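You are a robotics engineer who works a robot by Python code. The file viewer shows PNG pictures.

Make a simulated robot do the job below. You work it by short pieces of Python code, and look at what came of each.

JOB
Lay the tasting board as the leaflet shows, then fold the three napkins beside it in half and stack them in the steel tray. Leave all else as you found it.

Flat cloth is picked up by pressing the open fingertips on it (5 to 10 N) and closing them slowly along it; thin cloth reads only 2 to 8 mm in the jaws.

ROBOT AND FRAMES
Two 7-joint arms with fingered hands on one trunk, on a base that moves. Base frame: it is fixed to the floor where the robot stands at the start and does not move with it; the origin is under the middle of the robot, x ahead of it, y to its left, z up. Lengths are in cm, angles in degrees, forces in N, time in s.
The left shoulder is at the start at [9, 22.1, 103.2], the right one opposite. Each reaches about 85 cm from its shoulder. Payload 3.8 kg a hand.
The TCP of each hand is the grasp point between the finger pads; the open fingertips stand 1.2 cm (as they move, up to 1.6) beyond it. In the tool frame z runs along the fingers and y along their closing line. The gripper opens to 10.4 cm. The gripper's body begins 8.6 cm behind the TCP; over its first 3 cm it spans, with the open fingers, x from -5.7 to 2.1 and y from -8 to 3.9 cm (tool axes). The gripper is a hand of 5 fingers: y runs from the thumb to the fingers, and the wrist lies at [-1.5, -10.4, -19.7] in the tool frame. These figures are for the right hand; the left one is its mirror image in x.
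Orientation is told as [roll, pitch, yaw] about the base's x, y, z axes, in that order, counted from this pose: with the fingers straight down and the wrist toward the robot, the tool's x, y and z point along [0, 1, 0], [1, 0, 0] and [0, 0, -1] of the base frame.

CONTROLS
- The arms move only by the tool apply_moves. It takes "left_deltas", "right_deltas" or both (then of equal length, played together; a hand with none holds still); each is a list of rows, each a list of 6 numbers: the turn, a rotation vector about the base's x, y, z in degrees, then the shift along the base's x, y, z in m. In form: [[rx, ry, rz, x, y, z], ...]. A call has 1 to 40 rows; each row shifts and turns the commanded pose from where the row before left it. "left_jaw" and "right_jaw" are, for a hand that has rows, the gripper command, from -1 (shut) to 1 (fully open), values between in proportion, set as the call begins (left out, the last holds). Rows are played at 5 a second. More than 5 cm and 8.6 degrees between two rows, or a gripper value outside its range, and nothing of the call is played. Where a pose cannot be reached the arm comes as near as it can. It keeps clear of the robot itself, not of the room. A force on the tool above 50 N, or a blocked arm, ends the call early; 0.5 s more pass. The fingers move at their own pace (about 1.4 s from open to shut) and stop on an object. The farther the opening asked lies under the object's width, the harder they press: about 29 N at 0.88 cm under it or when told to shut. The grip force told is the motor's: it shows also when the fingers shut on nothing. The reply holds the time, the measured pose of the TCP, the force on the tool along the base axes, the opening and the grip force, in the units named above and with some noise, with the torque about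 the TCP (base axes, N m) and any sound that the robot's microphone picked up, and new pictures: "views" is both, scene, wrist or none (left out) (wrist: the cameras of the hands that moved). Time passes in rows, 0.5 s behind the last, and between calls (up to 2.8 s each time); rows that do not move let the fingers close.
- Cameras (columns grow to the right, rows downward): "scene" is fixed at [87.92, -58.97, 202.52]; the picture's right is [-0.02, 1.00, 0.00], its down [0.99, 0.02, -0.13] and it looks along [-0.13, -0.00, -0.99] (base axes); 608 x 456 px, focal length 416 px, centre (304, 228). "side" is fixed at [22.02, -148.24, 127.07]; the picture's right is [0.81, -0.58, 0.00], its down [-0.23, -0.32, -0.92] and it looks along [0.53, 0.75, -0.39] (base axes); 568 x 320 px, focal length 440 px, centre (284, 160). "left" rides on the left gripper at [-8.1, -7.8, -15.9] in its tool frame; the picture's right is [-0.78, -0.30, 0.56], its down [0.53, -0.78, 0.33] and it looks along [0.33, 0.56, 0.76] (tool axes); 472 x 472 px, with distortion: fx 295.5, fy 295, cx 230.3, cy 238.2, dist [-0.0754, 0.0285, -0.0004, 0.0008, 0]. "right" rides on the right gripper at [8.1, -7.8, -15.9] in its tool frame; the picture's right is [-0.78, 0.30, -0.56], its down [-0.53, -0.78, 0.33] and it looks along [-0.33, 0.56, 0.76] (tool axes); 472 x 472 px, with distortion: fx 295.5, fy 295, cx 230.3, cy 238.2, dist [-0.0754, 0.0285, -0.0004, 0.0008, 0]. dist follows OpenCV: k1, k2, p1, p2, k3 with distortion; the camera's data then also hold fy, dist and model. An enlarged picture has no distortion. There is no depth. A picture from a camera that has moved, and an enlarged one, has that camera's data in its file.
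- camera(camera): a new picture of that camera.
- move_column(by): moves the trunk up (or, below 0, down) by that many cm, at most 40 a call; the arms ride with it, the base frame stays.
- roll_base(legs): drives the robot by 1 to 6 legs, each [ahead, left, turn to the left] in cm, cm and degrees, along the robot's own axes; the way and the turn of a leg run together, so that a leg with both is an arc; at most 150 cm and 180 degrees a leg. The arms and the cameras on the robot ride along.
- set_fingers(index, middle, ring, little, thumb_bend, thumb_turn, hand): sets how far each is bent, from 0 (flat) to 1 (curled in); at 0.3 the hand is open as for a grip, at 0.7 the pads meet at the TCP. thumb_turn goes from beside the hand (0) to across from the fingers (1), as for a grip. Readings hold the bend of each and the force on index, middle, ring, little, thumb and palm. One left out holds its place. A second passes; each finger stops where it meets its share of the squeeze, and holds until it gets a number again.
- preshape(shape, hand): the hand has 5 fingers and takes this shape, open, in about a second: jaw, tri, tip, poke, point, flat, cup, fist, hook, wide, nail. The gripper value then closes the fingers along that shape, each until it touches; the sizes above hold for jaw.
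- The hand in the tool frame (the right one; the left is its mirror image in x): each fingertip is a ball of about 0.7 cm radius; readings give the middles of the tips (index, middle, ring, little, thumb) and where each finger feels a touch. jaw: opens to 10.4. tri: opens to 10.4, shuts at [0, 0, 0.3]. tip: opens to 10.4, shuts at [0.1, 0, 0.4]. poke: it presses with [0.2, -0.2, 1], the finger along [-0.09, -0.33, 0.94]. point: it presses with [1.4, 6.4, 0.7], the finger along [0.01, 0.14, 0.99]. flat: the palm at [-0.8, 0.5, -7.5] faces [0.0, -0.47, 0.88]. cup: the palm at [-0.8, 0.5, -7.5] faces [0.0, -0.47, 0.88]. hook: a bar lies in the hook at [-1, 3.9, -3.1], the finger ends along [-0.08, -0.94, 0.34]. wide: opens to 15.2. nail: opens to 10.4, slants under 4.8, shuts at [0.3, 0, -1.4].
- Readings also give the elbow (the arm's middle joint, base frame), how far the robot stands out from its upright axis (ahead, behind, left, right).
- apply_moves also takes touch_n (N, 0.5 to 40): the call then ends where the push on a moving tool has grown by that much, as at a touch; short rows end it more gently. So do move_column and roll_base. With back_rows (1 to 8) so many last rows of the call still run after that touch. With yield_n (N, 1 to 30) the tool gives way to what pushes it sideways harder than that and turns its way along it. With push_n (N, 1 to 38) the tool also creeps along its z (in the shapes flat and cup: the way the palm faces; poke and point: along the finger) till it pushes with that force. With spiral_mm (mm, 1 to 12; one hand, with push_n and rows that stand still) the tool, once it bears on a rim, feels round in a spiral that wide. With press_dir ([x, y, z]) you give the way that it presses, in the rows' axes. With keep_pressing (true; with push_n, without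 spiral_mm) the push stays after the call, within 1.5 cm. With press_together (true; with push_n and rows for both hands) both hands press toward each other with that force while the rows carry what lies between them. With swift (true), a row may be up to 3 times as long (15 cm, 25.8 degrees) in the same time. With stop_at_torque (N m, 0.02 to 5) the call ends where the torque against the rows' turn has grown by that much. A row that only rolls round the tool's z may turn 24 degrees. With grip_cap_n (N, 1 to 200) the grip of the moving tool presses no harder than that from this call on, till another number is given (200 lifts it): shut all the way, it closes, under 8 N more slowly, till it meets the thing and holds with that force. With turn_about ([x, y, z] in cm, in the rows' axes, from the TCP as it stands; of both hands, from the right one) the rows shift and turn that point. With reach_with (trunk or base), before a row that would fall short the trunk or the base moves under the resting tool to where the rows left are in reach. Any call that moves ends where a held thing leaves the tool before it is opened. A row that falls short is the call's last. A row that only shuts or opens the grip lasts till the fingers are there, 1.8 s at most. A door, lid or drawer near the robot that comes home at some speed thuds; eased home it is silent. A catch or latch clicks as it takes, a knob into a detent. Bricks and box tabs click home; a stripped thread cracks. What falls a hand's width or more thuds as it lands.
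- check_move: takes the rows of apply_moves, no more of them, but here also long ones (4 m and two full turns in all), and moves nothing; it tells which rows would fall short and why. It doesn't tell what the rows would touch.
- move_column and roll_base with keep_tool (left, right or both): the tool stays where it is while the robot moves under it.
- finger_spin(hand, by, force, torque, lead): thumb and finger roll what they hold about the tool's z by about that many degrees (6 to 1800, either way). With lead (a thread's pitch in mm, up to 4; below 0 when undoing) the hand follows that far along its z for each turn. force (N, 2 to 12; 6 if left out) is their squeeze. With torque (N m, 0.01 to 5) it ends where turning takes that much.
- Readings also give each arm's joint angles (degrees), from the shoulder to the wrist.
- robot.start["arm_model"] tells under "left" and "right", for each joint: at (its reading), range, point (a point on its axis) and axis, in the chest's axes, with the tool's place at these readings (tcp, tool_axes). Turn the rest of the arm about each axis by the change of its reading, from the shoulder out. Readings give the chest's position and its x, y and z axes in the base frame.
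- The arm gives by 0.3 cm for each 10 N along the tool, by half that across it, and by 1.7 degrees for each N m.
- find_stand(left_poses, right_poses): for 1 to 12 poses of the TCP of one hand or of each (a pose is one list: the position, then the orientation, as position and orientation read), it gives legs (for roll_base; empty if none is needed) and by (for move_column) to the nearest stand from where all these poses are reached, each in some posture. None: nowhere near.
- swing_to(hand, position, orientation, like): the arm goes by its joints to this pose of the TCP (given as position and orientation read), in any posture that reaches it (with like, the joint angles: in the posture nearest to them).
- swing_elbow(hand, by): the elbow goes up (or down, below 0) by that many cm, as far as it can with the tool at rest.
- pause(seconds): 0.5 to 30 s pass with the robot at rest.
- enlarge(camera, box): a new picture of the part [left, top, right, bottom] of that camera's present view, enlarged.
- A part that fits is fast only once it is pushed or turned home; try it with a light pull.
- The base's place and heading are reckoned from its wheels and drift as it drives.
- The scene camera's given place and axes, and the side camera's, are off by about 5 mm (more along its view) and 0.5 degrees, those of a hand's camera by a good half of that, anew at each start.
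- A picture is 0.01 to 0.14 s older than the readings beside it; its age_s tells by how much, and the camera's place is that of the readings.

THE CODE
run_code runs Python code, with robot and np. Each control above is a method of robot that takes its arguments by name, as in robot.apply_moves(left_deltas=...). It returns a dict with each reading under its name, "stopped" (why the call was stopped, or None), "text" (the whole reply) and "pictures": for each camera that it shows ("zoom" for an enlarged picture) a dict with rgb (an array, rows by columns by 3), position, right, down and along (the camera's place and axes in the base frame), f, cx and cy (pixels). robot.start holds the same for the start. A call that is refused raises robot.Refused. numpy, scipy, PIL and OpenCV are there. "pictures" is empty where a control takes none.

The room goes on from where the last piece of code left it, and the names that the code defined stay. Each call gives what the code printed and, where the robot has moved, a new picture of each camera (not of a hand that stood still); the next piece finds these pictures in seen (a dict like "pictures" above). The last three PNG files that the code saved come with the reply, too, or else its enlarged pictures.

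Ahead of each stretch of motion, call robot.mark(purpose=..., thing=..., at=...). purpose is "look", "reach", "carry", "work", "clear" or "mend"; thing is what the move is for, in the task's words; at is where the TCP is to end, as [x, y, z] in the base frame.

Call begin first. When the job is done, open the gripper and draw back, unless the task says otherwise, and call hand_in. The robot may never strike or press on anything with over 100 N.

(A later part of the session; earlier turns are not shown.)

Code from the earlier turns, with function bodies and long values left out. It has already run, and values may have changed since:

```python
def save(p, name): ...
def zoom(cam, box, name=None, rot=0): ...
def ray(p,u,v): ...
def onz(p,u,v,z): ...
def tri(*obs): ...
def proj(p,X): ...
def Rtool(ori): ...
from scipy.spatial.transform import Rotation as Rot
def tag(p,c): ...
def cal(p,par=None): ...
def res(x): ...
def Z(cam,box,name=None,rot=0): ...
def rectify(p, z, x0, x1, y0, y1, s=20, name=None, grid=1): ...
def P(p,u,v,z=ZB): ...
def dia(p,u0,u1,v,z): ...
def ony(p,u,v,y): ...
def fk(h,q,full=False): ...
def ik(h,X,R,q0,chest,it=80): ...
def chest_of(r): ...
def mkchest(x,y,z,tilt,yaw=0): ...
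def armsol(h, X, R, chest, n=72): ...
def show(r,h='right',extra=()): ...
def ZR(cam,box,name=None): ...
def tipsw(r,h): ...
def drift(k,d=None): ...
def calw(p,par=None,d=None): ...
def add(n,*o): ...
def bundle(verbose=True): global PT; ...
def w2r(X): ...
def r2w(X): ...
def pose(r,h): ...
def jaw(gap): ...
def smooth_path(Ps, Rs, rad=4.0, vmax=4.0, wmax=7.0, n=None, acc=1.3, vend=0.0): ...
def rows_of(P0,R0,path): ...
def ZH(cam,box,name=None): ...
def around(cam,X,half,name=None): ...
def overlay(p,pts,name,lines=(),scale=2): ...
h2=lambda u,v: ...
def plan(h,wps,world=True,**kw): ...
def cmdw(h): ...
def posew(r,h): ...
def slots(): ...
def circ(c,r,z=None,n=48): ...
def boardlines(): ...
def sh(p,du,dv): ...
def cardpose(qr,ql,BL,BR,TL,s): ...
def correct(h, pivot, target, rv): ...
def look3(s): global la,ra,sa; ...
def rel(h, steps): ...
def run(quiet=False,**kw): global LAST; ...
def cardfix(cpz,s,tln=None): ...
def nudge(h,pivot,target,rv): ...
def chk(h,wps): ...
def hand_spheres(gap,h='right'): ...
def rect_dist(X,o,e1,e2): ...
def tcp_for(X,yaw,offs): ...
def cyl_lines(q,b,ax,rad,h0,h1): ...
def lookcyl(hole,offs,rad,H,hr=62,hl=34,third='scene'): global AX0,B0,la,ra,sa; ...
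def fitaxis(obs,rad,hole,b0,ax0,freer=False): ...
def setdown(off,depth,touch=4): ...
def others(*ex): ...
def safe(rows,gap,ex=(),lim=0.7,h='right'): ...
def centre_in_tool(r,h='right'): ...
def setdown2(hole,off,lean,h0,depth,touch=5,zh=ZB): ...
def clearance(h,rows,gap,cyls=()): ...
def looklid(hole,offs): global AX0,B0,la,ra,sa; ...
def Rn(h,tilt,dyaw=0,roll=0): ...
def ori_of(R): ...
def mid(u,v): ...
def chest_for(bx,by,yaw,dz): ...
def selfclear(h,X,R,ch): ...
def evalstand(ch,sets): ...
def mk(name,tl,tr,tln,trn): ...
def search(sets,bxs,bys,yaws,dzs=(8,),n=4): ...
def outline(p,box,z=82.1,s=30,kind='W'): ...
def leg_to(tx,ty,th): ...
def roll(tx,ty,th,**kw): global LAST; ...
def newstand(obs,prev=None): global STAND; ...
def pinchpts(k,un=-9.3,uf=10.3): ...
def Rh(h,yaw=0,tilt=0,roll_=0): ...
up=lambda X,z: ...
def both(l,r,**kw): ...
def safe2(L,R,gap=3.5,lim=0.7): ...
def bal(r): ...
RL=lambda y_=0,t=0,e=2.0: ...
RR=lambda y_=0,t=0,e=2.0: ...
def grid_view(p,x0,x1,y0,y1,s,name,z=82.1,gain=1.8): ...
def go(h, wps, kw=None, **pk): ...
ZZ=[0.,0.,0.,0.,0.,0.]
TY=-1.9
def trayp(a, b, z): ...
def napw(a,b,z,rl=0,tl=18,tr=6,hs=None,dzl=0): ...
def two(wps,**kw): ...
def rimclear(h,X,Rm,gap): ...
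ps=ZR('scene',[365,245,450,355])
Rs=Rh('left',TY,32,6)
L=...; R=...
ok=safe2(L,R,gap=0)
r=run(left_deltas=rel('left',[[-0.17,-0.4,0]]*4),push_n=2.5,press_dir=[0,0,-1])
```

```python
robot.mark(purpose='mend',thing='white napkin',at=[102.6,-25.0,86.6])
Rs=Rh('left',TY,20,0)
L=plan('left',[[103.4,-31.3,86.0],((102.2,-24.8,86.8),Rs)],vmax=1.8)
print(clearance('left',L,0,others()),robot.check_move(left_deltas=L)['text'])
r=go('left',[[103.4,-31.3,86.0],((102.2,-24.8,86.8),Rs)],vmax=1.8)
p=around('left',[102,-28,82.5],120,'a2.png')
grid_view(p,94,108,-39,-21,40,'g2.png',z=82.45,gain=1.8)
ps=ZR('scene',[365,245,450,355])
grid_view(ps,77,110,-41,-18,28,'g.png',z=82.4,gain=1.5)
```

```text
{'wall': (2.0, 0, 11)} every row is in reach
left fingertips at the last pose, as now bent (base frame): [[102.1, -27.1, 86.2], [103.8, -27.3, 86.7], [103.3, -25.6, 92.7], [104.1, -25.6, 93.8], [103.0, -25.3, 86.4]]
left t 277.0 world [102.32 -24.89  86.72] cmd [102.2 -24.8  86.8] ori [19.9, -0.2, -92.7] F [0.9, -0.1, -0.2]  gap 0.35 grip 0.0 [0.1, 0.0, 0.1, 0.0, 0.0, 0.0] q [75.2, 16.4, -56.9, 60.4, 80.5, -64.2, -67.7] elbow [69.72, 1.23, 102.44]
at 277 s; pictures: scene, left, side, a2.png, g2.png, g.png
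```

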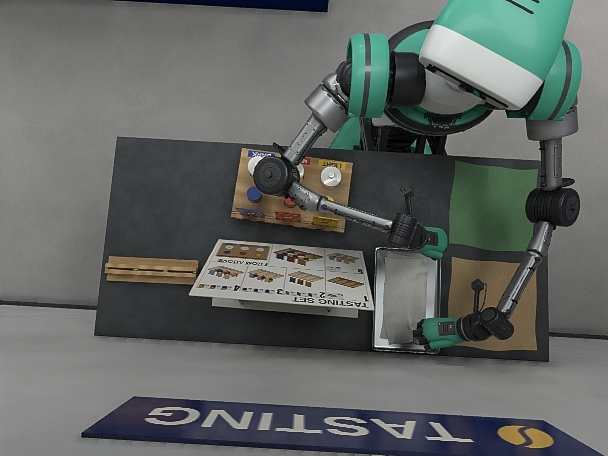

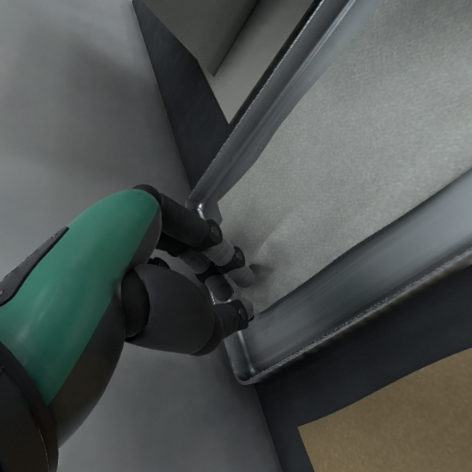

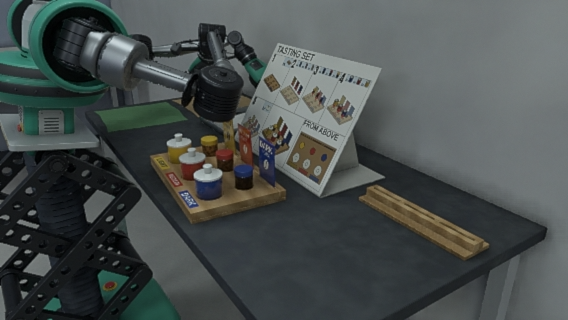

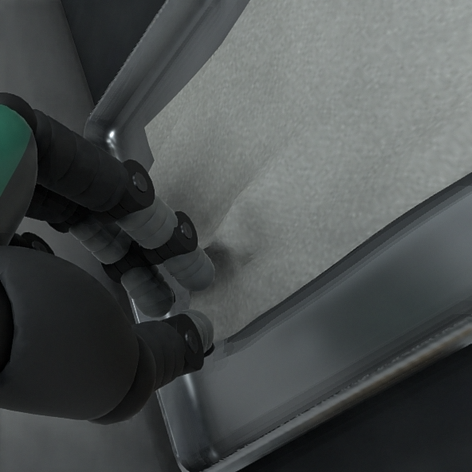

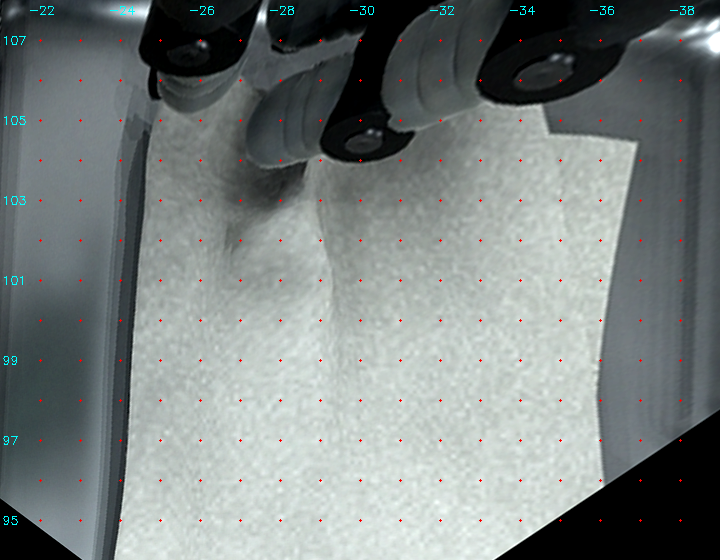

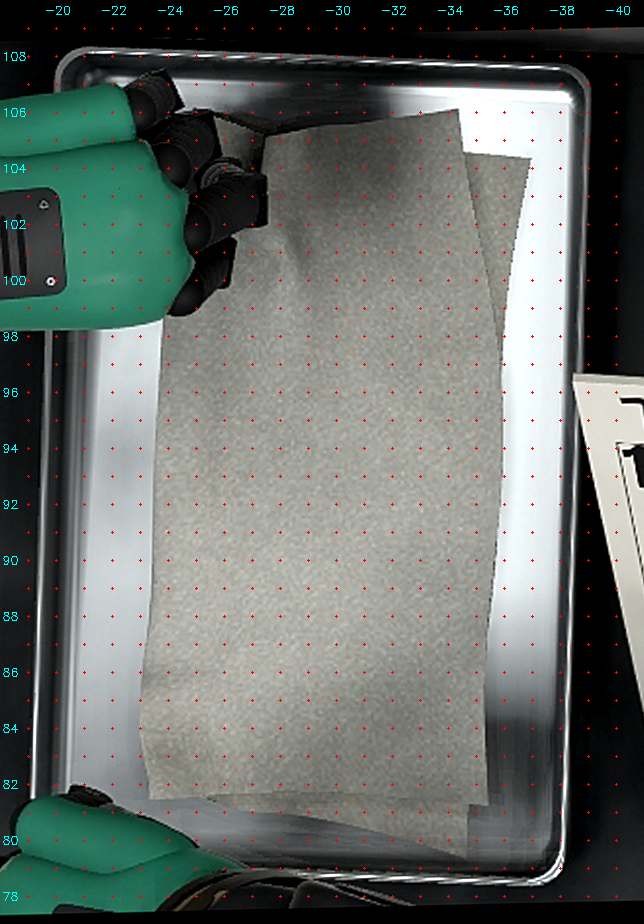

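```python
robot.mark(purpose='mend',thing='white napkin',at=[103.2,-25.8,83.6])
r=robot.set_fingers(hand='left',index=0.1,middle=0.7,thumb_bend=0.7); LAST=r; print(r['left_fingertips'],r['left_bend'])
r=go('left',[((102.8,-25.7,85.4),Rs),((102.8,-25.75,84.2),Rs)],vmax=1.5)
print(r2w(tipsw(r,'left')[0]),r2w(tipsw(r,'left')[1]),r2w(tipsw(r,'left')[4]))
r=run(left_deltas=rel('left',[[0,0,-0.12]]*8),touch_n=4)
bal(r); print([np.round(r2w(t),2) for t in tipsw(r,'left')])
p=around('left',[103,-28,82.5],120,'a2.png')
```

```text
[[-0.61, 4.11, 0.72], [1.05, 0.64, 0.39], [2.51, -0.68, -5.56], [3.57, -0.83, -6.18], [-0.03, -0.79, 0.3]] [0.41, 0.7, 0.95, 0.96, 0.71, 1.0]
left t 279.4 world [102.88 -25.71  84.14] cmd [102.8  -25.75  84.2 ] ori [19.9, -0.1, -92.7] F [1.0, 0.6, -0.5]  gap 5.54 grip 0.0 [0.0, 0.0, 0.1, 0.0, 0.0, 0.0] q [74.2, 13.1, -57.1, 54.6, 80.1, -61.9, -71.2] elbow [69.88, -0.42, 101.96]
[102.03 -31.87  83.73] [103.98 -26.39  84.13] [102.98 -24.93  83.85]
left t 281.5 world [102.98 -25.61  83.42] cmd [102.8  -25.75  83.42] ori [19.9, -0.1, -92.7] F [-0.5, -0.5, -0.2]  gap 6.39 grip 0.1 [0.0, 0.0, 0.0, 0.0, 0.0, 0.0] q [73.7, 13.0, -57.1, 54.3, 80.0, -61.5, -71.7] elbow [69.64, -0.38, 101.3]
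STOP stopped in row 8 (left hand): the force on the tool changed by as much as was asked; the commanded pose now lies on the row's line, as far along as the tool got
left F [-0.5 -0.5 -0.2] M [0.02 0.04 0.  ] centre of push y 2.5
right F [ 0.6 -0.6  0.5] M [-0.02  0.01  0.  ] centre of push y -1.3
[array([101.67, -33.53,  83.93]), array([104.08, -26.29,  83.41]), array([103.47, -24.94,  89.5 ]), array([104.26, -24.81,  90.44]), array([102.85, -25.77,  83.5 ])]
at 281 s; pictures: scene, left, side, a2.png
```

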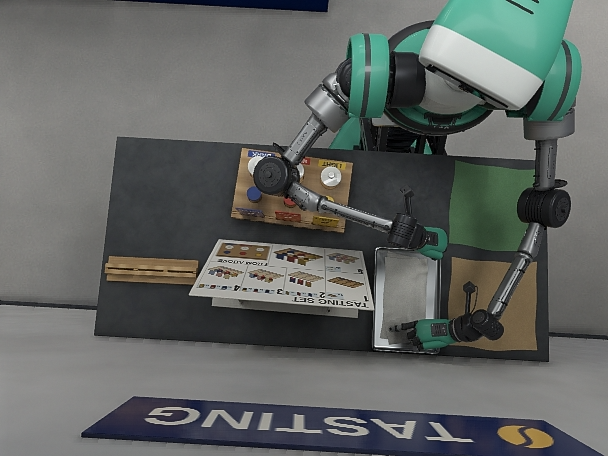

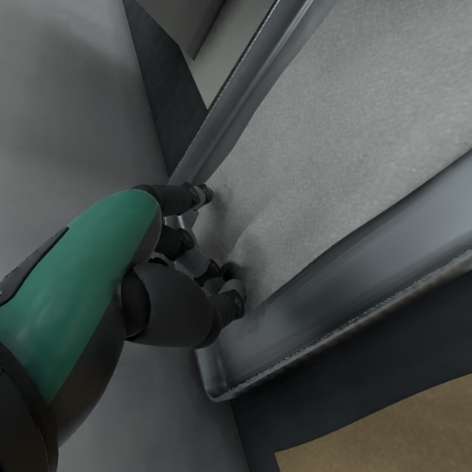

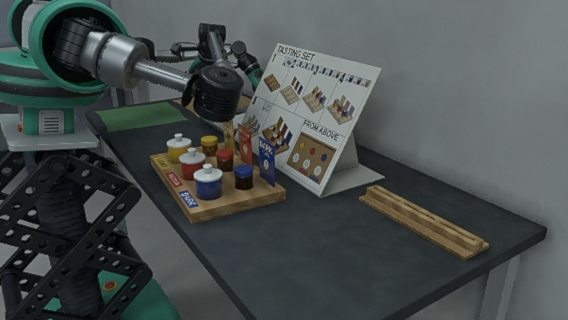

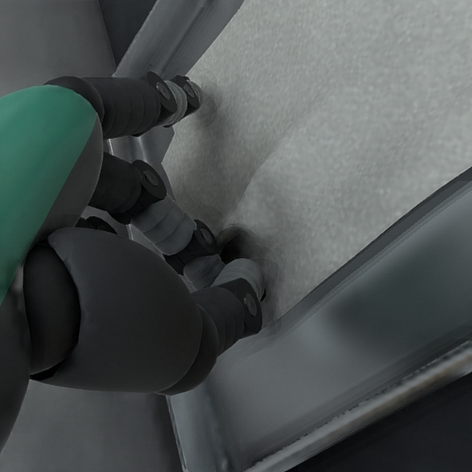

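```python
print(r['left_fingertips'],r['left_bend'],r['left_finger forces'],[ (k,r[k]) for k in r if 'touch' in k])
p=around('left',[103,-26,82.9],50,'a2.png')
p=around('right',[103,-27,82.9],50,'a3.png')
```

```text
[[-0.84, 7.95, -0.83], [1.05, 0.64, 0.39], [2.51, -0.68, -5.56], [3.57, -0.83, -6.18], [-0.09, 0.16, -0.12]] [0.13, 0.7, 0.95, 0.96, 0.74, 1.0] [0.0, 0.0, 0.0, 0.0, 0.0, 0.0] []
at 281 s; pictures: a2.png, a3.png
```

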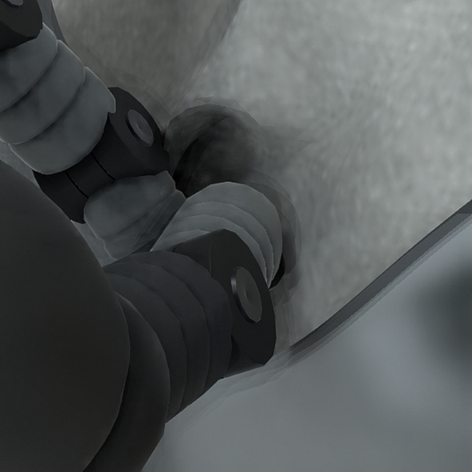

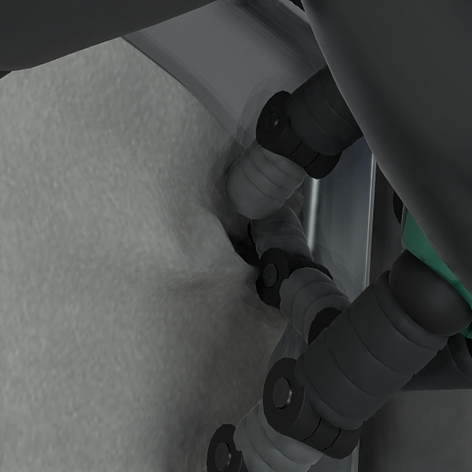

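```python
r=robot.set_fingers(hand='left',thumb_bend=0.66); LAST=r
bal(r); print(r['left_fingertips'],r['left_bend'],r['left_finger forces'],[np.round(r2w(t),2) for t in tipsw(r,'left')[[1,4]]])
p=around('left',[103,-27,82.5],100,'a2.png')
p=around('right',[103,-27,82.9],70,'a3.png')
```

```text
left F [0.2 0.6 1.4] M [-0.01 -0.01  0.02] centre of push y -1.2
right F [ 0.4  0.2 -0.7] M [0.03 0.01 0.05] centre of push y 2.8
[[-0.87, 7.93, -0.82], [1.05, 0.64, 0.39], [2.51, -0.68, -5.56], [3.57, -0.83, -6.18], [-0.14, -0.68, 0.03]] [0.14, 0.7, 0.95, 0.96, 0.64, 1.0] [0.0, 0.0, 0.0, 0.0, 1.2, 0.0] [array([104.  , -26.37,  83.55]), array([102.8 , -25.01,  83.48])]
at 283 s; pictures: scene, side, a2.png, a3.png
```

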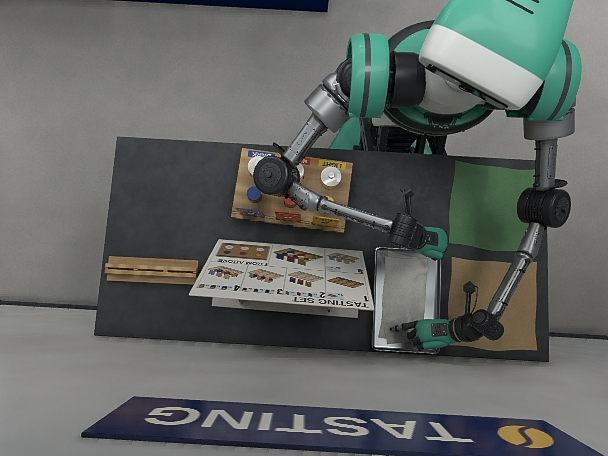

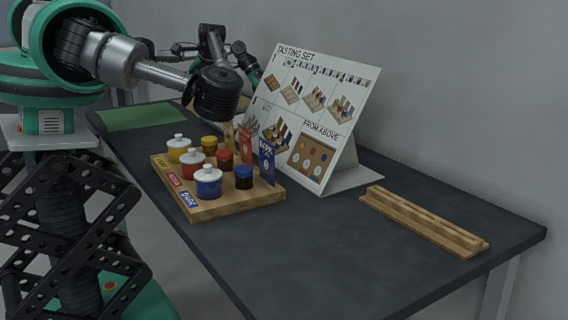

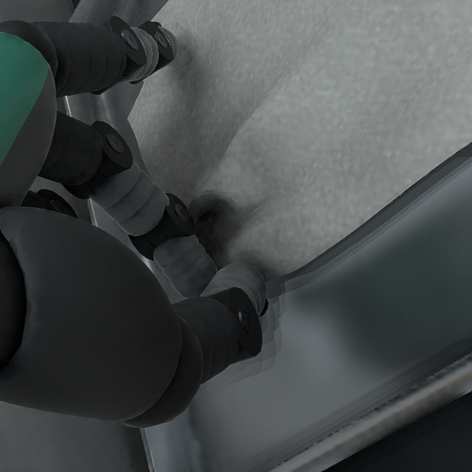

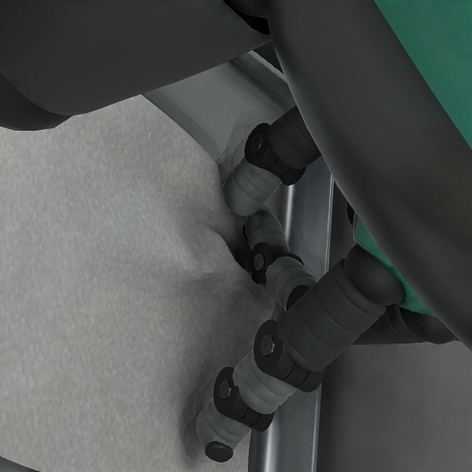

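```python
r=run(left_deltas=rel('left',[[0,-0.15,-0.12]]))
bal(r)
r=robot.set_fingers(hand='left',middle=0.45); LAST=r
bal(r); print(r['left_fingertips'],r['left_bend'],r['left_finger forces'],[np.round(r2w(t),2) for t in tipsw(r,'left')[[1,4]]])
p=around('left',[103,-29,82.5],100,'a2.png')
p=around('right',[103,-29,82.9],70,'a3.png')
ZR('scene',[365,300,435,360],'a1.png')
```

```text
left t 284.6 world [102.82 -25.75  83.28] cmd [102.8 -25.9  83.3] ori [19.9, -0.1, -92.7] F [-0.8, -0.9, 0.9]  gap 6.36 grip 0.4 [0.0, 0.0, 0.0, 0.0, 0.8, 0.0] q [73.6, 12.9, -57.1, 54.4, 79.9, -61.4, -71.6] elbow [69.93, -0.74, 101.39]
left F [-0.8 -0.9  0.9] M [ 0.01 -0.01  0.02] centre of push y 2.0
right F [-0.6  0.4 -0.4] M [-0.02  0.04  0.  ] centre of push y -2.4
left F [0.3 0.4 1.7] M [ 0.01  0.04 -0.01] centre of push y 0.3
right F [0.4 0.7 0.1] M [-0.01  0.01 -0.03] centre of push y -1.8
[[-0.99, 8.05, -0.74], [1.2, 2.45, 0.43], [2.51, -0.68, -5.56], [3.57, -0.83, -6.18], [-0.56, 0.11, -0.29]] [0.14, 0.56, 0.95, 0.96, 0.77, 1.0] [0.0, 0.0, 0.0, 0.0, 1.1, 0.1] [array([104.03, -28.23,  83.28]), array([102.2 , -25.84,  83.35])]
at 287 s; pictures: scene, side, a2.png, a3.png, a1.png
```

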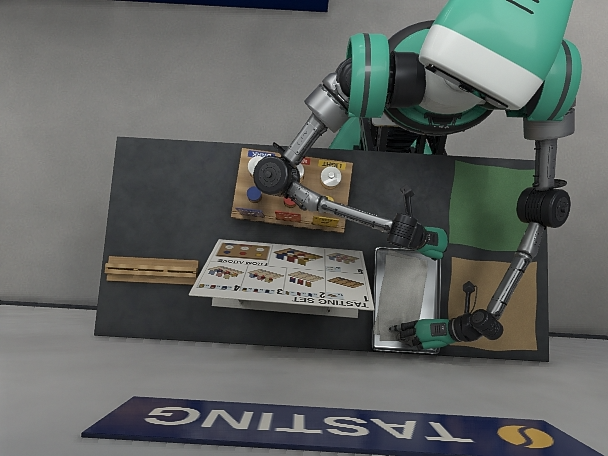

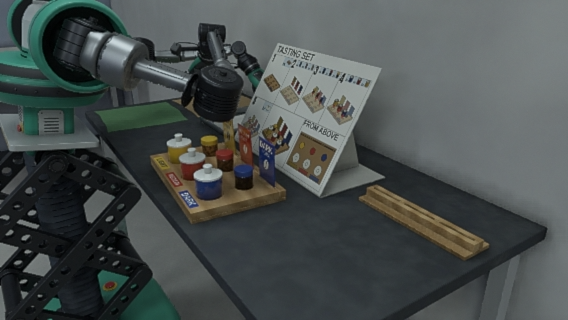

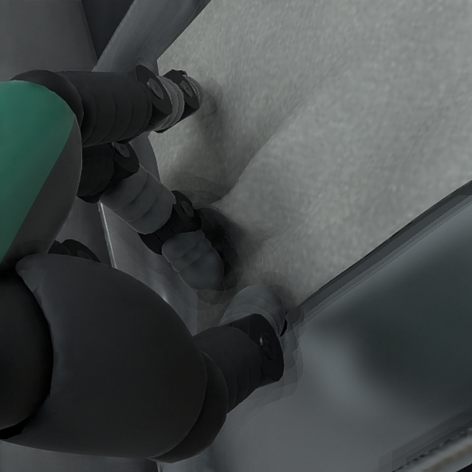

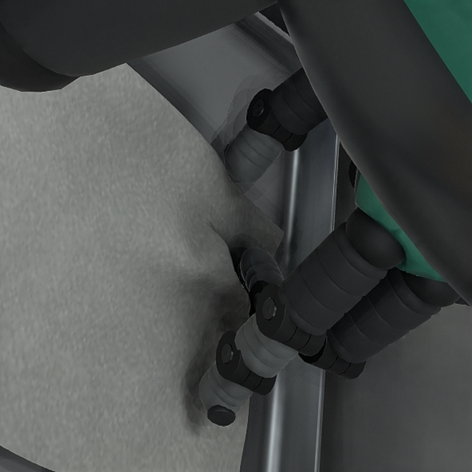

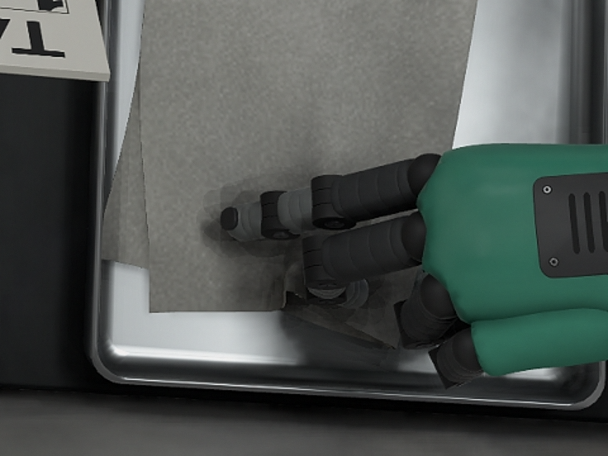

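```python
ps=ZR('scene',[365,245,450,355])
grid_view(ps,77,110,-41,-18,28,'g.png',z=82.4,gain=1.5)
p=around('right',[100,-33,82.9],120,'a3.png')
```

```text
at 287 s; pictures: g.png, a3.png
```

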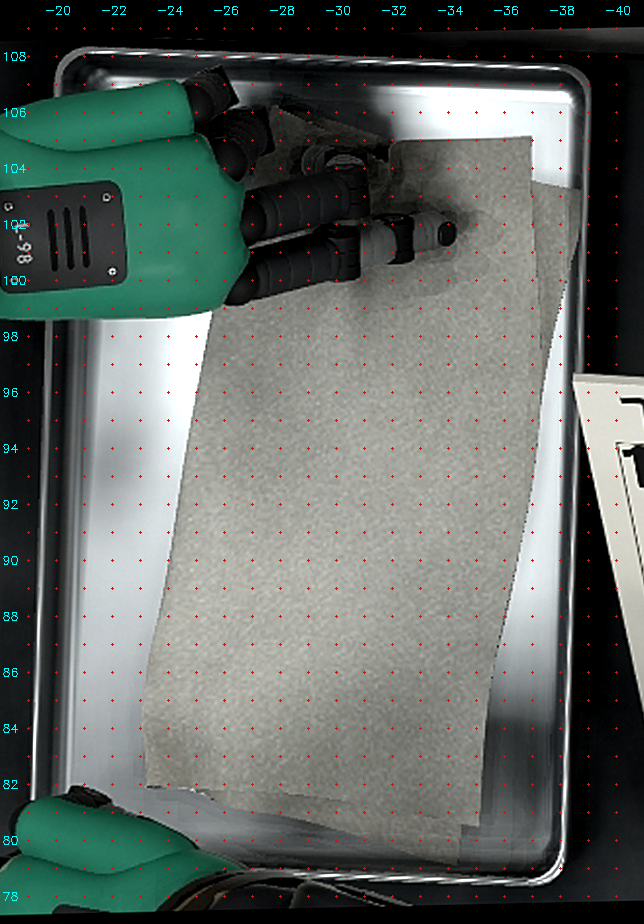

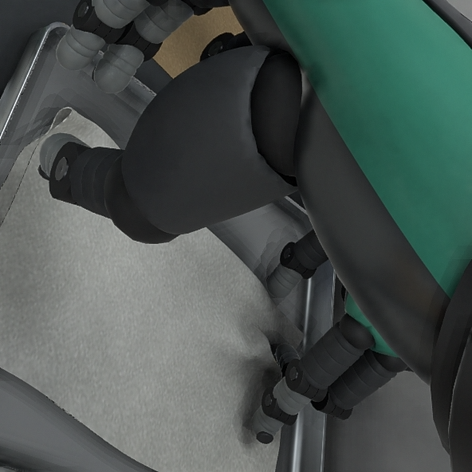

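```python
robot.mark(purpose='mend',thing='white napkin',at=[104.5,-32.2,84.2])
Rs=Rh('left',5,35,-2.3)
idx=np.array([-0.86,4.0,0.4]); th=np.array([0.03,-4.0,0.2])
Pt=np.array([104.55,-36.1,83.05])-Rs@idx; print(Pt,Pt+Rs@th,Pt+Rs@np.array([0.93,4.0,0.4]))
r=go('left',[[102.8,-25.9,85.6]],vmax=1.5)
L=plan('left',[(Pt+[-0.5,1.0,2.4],Rs),(Pt+[-0.3,0,0.9],Rs)],vmax=1.8)
print(clearance('left',L,6.5,others()),robot.check_move(left_deltas=L)['text'],rimclear('left',Pt,Rs,6.5))
```

```text
[104.67 -32.04  83.71] [104.46 -28.06  83.4 ] [106.01 -35.93  84.08]
left t 287.7 world [102.99 -25.8   85.65] cmd [102.8 -25.9  85.6] ori [19.9, -0.2, -92.7] F [0.4, 0.4, -0.9]  gap 6.42 grip 0.0 [0.1, 0.0, 0.1, 0.0, 0.0, 0.1] q [75.3, 13.2, -56.5, 55.6, 79.7, -63.4, -69.8] elbow [70.18, -0.21, 102.07]
{'wall': (1.3, 4, 11)} every row is in reach
left fingertips at the last pose, as now bent (base frame): [[104.2, -41.7, 85.4], [106.3, -37.5, 85.3], [103.7, -32.7, 90.7], [104.2, -32.5, 91.9], [104.4, -33.8, 84.7]] (0.22, 4, 'floor', 0.33)
at 288 s; pictures: scene, left, side
```

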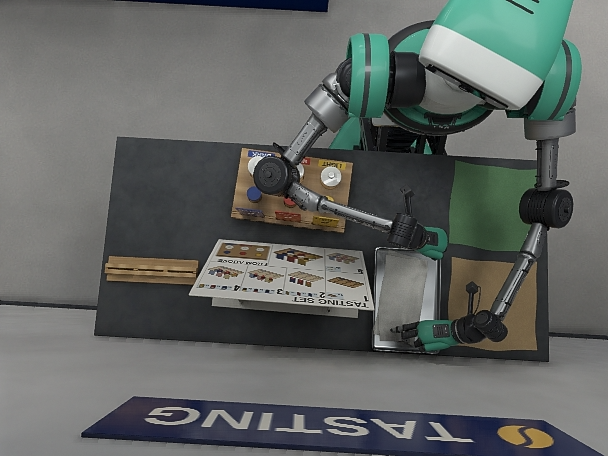

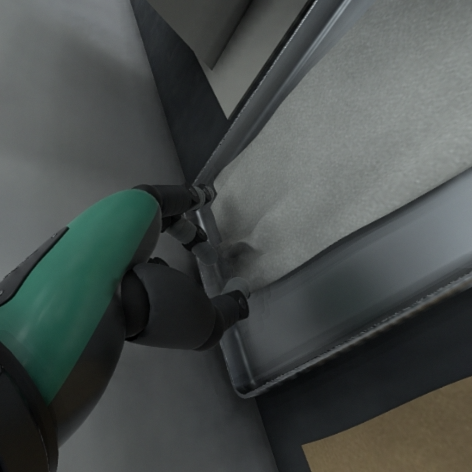

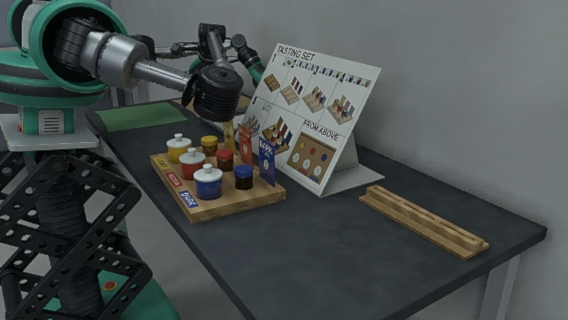

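```python
r=run(left_deltas=plan('left',[(Pt+[-0.6,1.0,2.6],Rs),(Pt+[-0.45,0,1.0],Rs)],vmax=1.4),left_jaw=jaw(6.5))
print(r['left_shape'],r['left_fingertips'],[np.round(r2w(t),2) for t in tipsw(r,'left')[[0,1,4]]])
p=around('left',[104,-32,82.5],110,'a2.png')
grid_view(p,96,108,-40,-23,44,'g2.png',z=82.45,gain=2.2)
ZR('scene',[365,310,425,355],'a1.png')
```

```text
left t 289.3 world [104.27 -31.86  84.84] cmd [104.22 -32.04  84.71] ori [34.9, -2.5, -85.9] F [0.9, 0.8, 0.1]  gap 6.71 grip 0.1 [0.1, 0.0, 0.1, 0.0, 0.1, 0.0] q [70.5, 11.4, -61.6, 65.2, 59.5, -45.0, -53.1] elbow [68.84, -1.28, 99.67]
tri [[-0.79, 4.01, 0.45], [0.97, 3.86, 0.4], [2.51, -0.68, -5.56], [3.57, -0.83, -6.18], [-0.02, -3.98, 0.32]] [array([104.24, -35.92,  84.19]), array([105.64, -35.6 ,  85.24]), array([104.09, -27.9 ,  84.39])]
at 289 s; pictures: scene, left, side, a2.png, g2.png, a1.png
```

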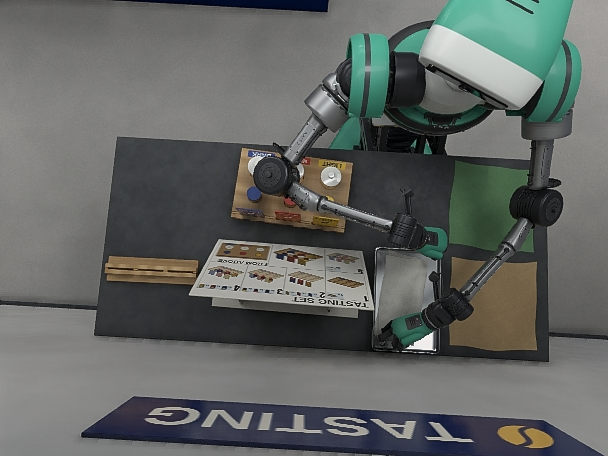

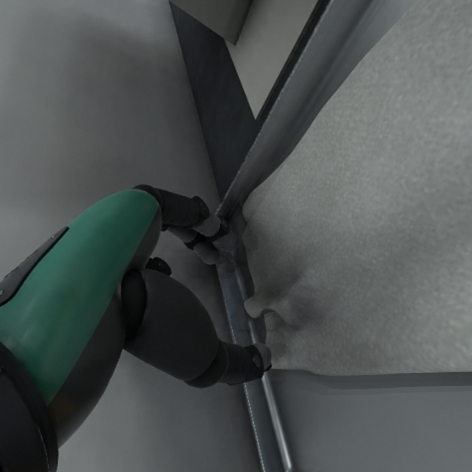

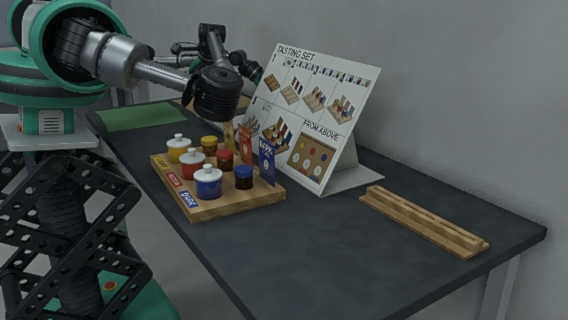

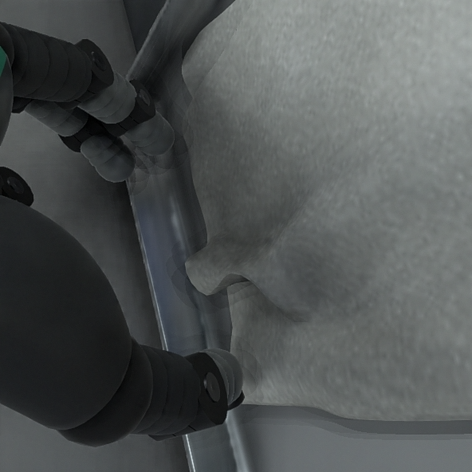

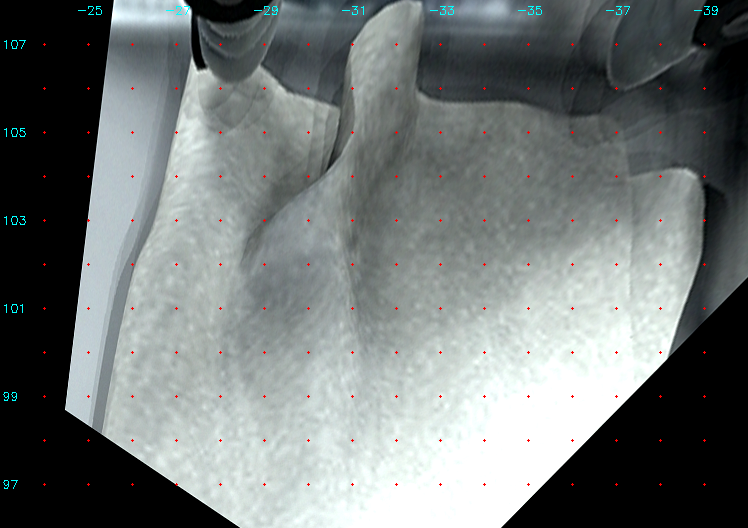

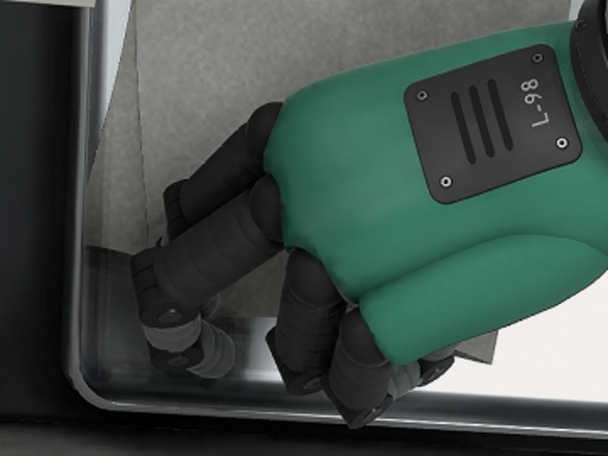

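```python
r=run(left_deltas=rel('left',[[0.3,-0.15,-0.4],[0.2,-0.1,-0.3]]))
r=run(left_deltas=rel('left',[[0,0,-0.12]]*7),touch_n=4)
r=run(left_deltas=[ZZ]*2,push_n=5,press_dir=[0,0,-1])
bal(r); print(r['left_fingertips'],[np.round(r2w(t),2) for t in tipsw(r,'left')[[0,1,4]]])
p=around('left',[104,-32,82.5],110,'a2.png')
```

```text
left t 290.1 world [104.86 -32.17  83.84] cmd [104.72 -32.29  84.01] ori [34.9, -2.5, -85.8] F [0.4, -1.0, 0.1]  gap 6.71 grip 0.0 [0.1, 0.0, 0.1, 0.0, 0.0, 0.0] q [70.5, 9.9, -61.6, 62.0, 60.5, -43.8, -55.2] elbow [69.14, -2.04, 99.87]
left t 291.8 world [104.9  -32.39  83.86] cmd [104.72 -32.29  83.86] ori [35.1, -3.0, -85.9] F [-0.7, -0.8, 2.4]  gap 5.0 grip 2.6 [2.3, 0.0, 0.0, 0.1, 0.0, 0.0] q [70.0, 9.9, -61.3, 62.0, 60.6, -43.2, -55.6] elbow [69.08, -2.14, 99.72]
STOP stopped in row 6 (left hand): the force on the tool changed by as much as was asked; the commanded pose now lies on the row's line, as far along as the tool got
left t 292.7 world [104.91 -32.15  83.93] cmd [104.91 -32.15  83.93] ori [35.1, -3.1, -85.8] F [1.2, -0.6, 4.9] [-0.23, -0.92, 3.9] gap 4.44 grip 0.5 [4.4, 0.1, 0.0, 0.0, 0.0, 0.0] q [70.0, 9.9, -61.3, 61.8, 60.7, -43.0, -55.8] elbow [69.08, -2.14, 99.72]
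left F [ 1.2 -0.6  4.9] M [-0.15 -0.03  0.01] centre of push y -2.9
right F [-0.5  0.   0.3] M [0. 0. 0.] centre of push y 0.0
[[-0.76, 3.27, 0.47], [0.81, 2.73, 0.43], [2.52, -0.69, -5.82], [3.72, -0.79, -6.45], [0.03, -2.9, 0.28]] [array([104.86, -35.48,  83.29]), array([106.06, -34.78,  84.19]), array([104.83, -29.26,  83.56])]
at 293 s; pictures: scene, left, side, a2.png
```

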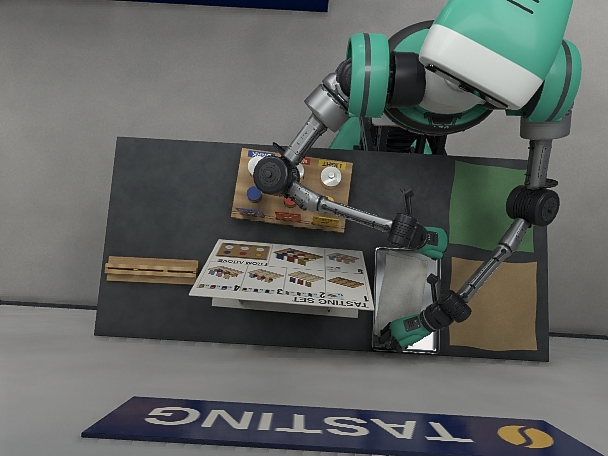

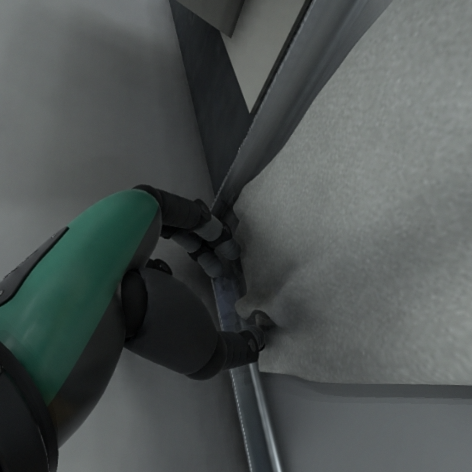

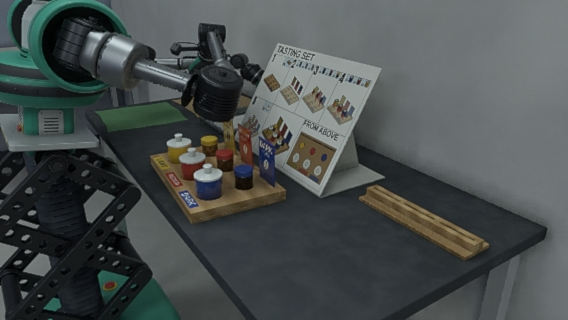

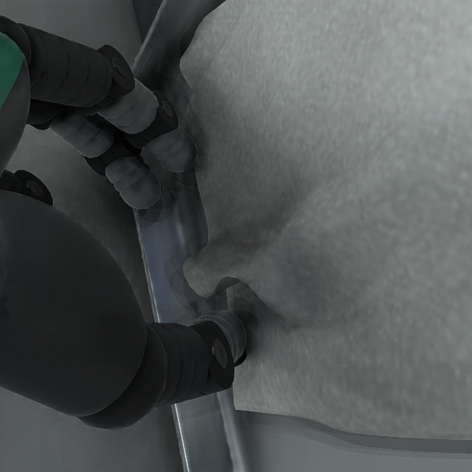

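```python
r=robot.set_fingers(hand='left',index=LAST['left_bend'][0],middle=LAST['left_bend'][1],thumb_bend=LAST['left_bend'][4]); LAST=r
print(r['left_bend'],r['left_fingertips'])
def about(h,rv,X,n=2,sh=(0,0,0)):
    # rows that turn the hand by rv (world rotvec, deg) about the world point X
    P_,R_=cmdw(h); out=[]
    for i in range(n):
        Rm=Rot.from_rotvec(np.radians(np.array(rv,float)/n)).as_matrix(); P2=X+Rm@(P_-X)
        out.append(list(np.array(rv,float)/n)+list(P2-P_+np.array(sh)/n)); P_=P2
    return rel(h,out)
X=r2w(tipsw(r,'left')[0])
r=run(left_deltas=about('left',[-2.4,-0.2,0],X,3,sh=(0,0,-0.2))+[ZZ]*2)
bal(r); print(r['left_fingertips'],[np.round(r2w(t),2) for t in tipsw(r,'left')[[0,1,4]]])
p=around('left',[104,-32,82.5],110,'a2.png')
```

```text
[0.5, 0.54, 0.96, 0.97, 0.5, 1.0] [[-0.74, 3.3, 0.35], [1.14, 2.83, 0.45], [2.51, -0.75, -5.72], [3.61, -0.75, -6.29], [-0.13, -3.02, 0.15]]
left t 295.3 world [105.   -32.25  83.71] cmd [105.   -32.25  83.71] ori [35.4, -4.3, -85.9] F [0.8, -0.9, 2.6] [-0.97, -0.18, 5.24] gap 4.77 grip 1.3 [0.1, 0.0, 0.0, 0.0, 2.8, 0.1] q [69.2, 10.3, -60.9, 62.4, 61.0, -41.9, -56.4] elbow [69.13, -1.89, 98.97]
STOP stopped in row 5 (left hand): the held thing left the tool; the commanded pose is now the measured one
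left F [ 0.8 -0.9  2.6] M [ 0.1   0.01 -0.04] centre of push y 4.2
right F [-0.6 -0.5  0. ] M [-0.02 -0.02  0.  ] centre of push y -1.4
[[-0.64, 3.32, 0.42], [1.14, 2.83, 0.45], [2.51, -0.75, -5.72], [3.61, -0.75, -6.29], [0.06, -2.86, 0.35]] [array([105.02, -35.62,  83.25]), array([106.43, -34.93,  84.21]), array([105.  , -29.4 ,  83.25])]
at 295 s; pictures: scene, side, a2.png
```

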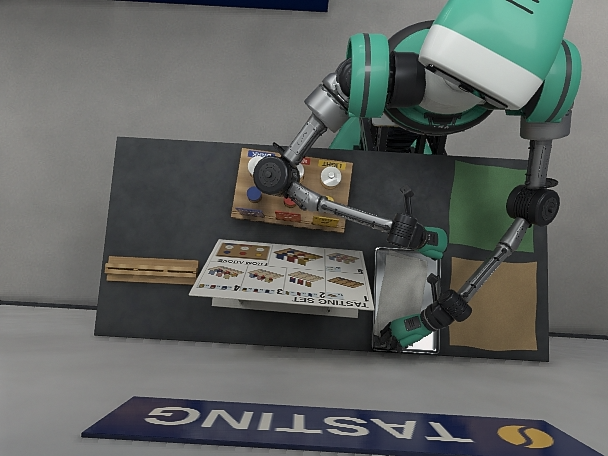

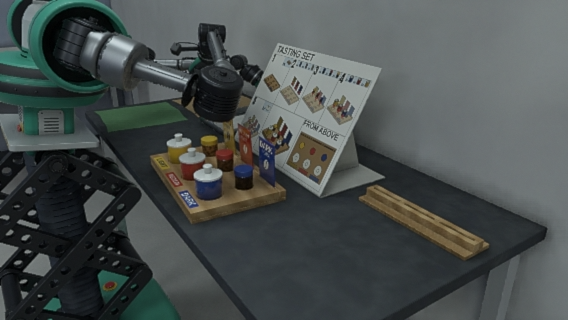

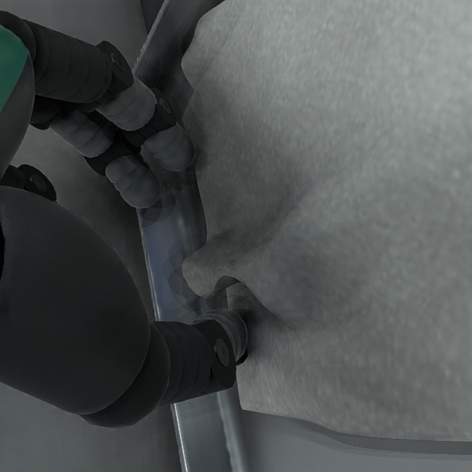

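```python
r=run(left_deltas=rel('left',[[0.25,0,0,0,0,-0.1],[0.2,0,0,0,0,-0.1]])+[ZZ]*2)
bal(r); print(r['left_fingertips'],[np.round(r2w(t),2) for t in tipsw(r,'left')[[0,1,4]]])
```

```text
left t 296.6 world [105.   -32.1   83.73] cmd [105.   -32.25  83.51] ori [35.4, -3.8, -85.9] F [1.6, 1.2, 7.1] [0.15, 1.97, 7.54] gap 4.68 grip 2.9 [0.0, 0.1, 0.0, 0.0, 5.5, 0.1] q [69.5, 10.1, -60.9, 61.8, 61.2, -42.2, -56.7] elbow [68.98, -2.13, 99.22]
left F [1.6 1.2 7.1] M [ 0.19 -0.02 -0.01] centre of push y 2.5
right F [-0.9  0.3 -0.1] M [-0.03  0.03  0.01] centre of push y -3.3
[[-0.64, 3.32, 0.42], [1.14, 2.83, 0.45], [2.51, -0.75, -5.72], [3.61, -0.75, -6.29], [0.01, -2.9, 0.2]] [array([105.02, -35.47,  83.24]), array([106.43, -34.79,  84.21]), array([104.87, -29.22,  83.38])]
at 297 s; pictures: scene, side
```

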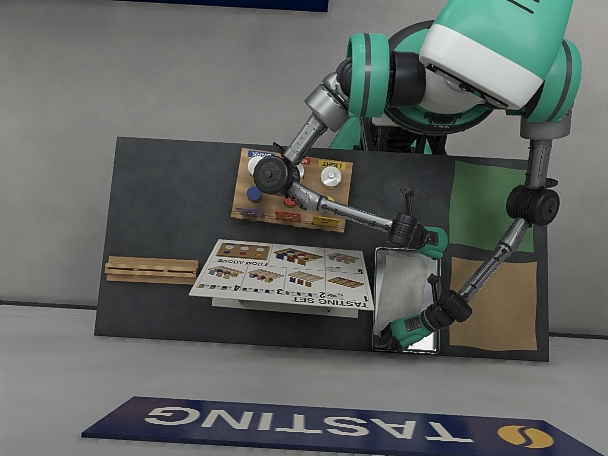

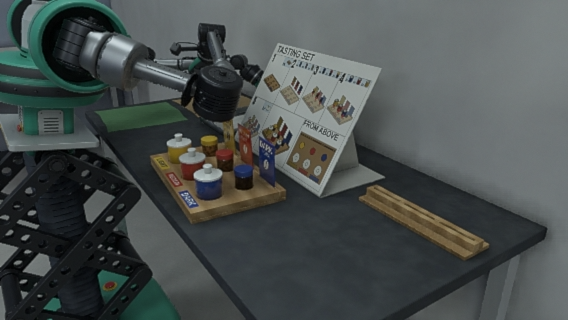

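```python
r=run(left_deltas=rel('left',[[0.4,0,0,0,0,0],[0.4,0,0,0,0,0]])+[ZZ]*2)
bal(r); print(r['left_fingertips'],[np.round(r2w(t),2) for t in tipsw(r,'left')[[0,1,4]]])
```

```text
left t 297.9 world [104.87 -32.22  83.72] cmd [105.   -32.25  83.51] ori [35.5, -2.9, -86.2] F [1.8, 0.0, 5.0] [0.12, 0.79, 7.12] gap 4.77 grip 2.6 [1.7, 0.1, 0.1, 0.0, 2.9, 0.0] q [69.9, 9.8, -61.3, 61.7, 60.6, -42.8, -56.4] elbow [69.22, -2.36, 99.44]
left F [1.8 0.  5. ] M [ 0.04 -0.05 -0.01] centre of push y 0.8
right F [ 0.5  0.2 -0.1] M [ 0.    0.03 -0.02] centre of push y -0.2
[[-0.62, 3.18, 0.33], [1.14, 2.83, 0.45], [2.51, -0.75, -5.72], [3.61, -0.75, -6.29], [-0.14, -3.04, 0.12]] [array([104.83, -35.44,  83.25]), array([106.29, -34.92,  84.16]), array([104.57, -29.21,  83.39])]
at 298 s; pictures: scene, side
```

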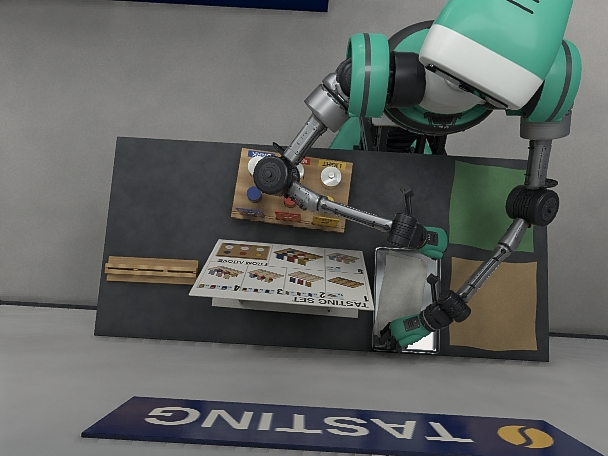

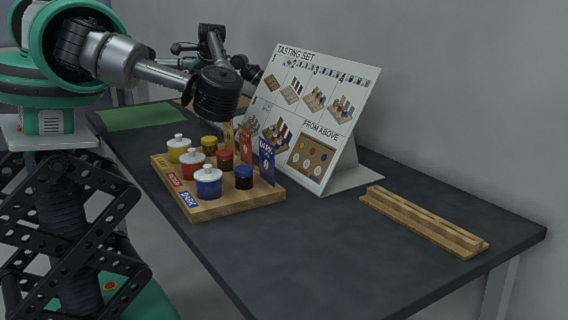

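```python
r=robot.set_fingers(hand='left',thumb_bend=0.3); LAST=r
bal(r); print(r['left_bend'],r['left_finger forces'],r['left_fingertips'],[np.round(r2w(t),2) for t in tipsw(r,'left')[[0,1,4]]])
p=around('left',[104,-31,82.5],130,'a2.png')
ps=ZR('scene',[365,245,450,355])
grid_view(ps,77,110,-41,-18,28,'g.png',z=82.4,gain=1.5)
```

```text
left F [-0.9 -1.6  5.3] M [-0.19  0.   -0.03] centre of push y -3.3
right F [0.1 0.1 0.3] M [ 0.01  0.02 -0.02] centre of push y 0.9
[0.5, 0.54, 0.96, 0.97, 0.36, 1.0] [5.1, 0.1, 0.0, 0.0, 0.0, 0.1] [[-0.59, 3.33, 0.34], [1.14, 2.83, 0.45], [2.51, -0.75, -5.72], [3.61, -0.75, -6.29], [0.25, -5.52, 0.2]] [array([104.81, -35.62,  83.3 ]), array([106.23, -34.94,  84.18]), array([104.67, -26.73,  83.35])]
at 299 s; pictures: scene, left, side, a2.png, g.png
```

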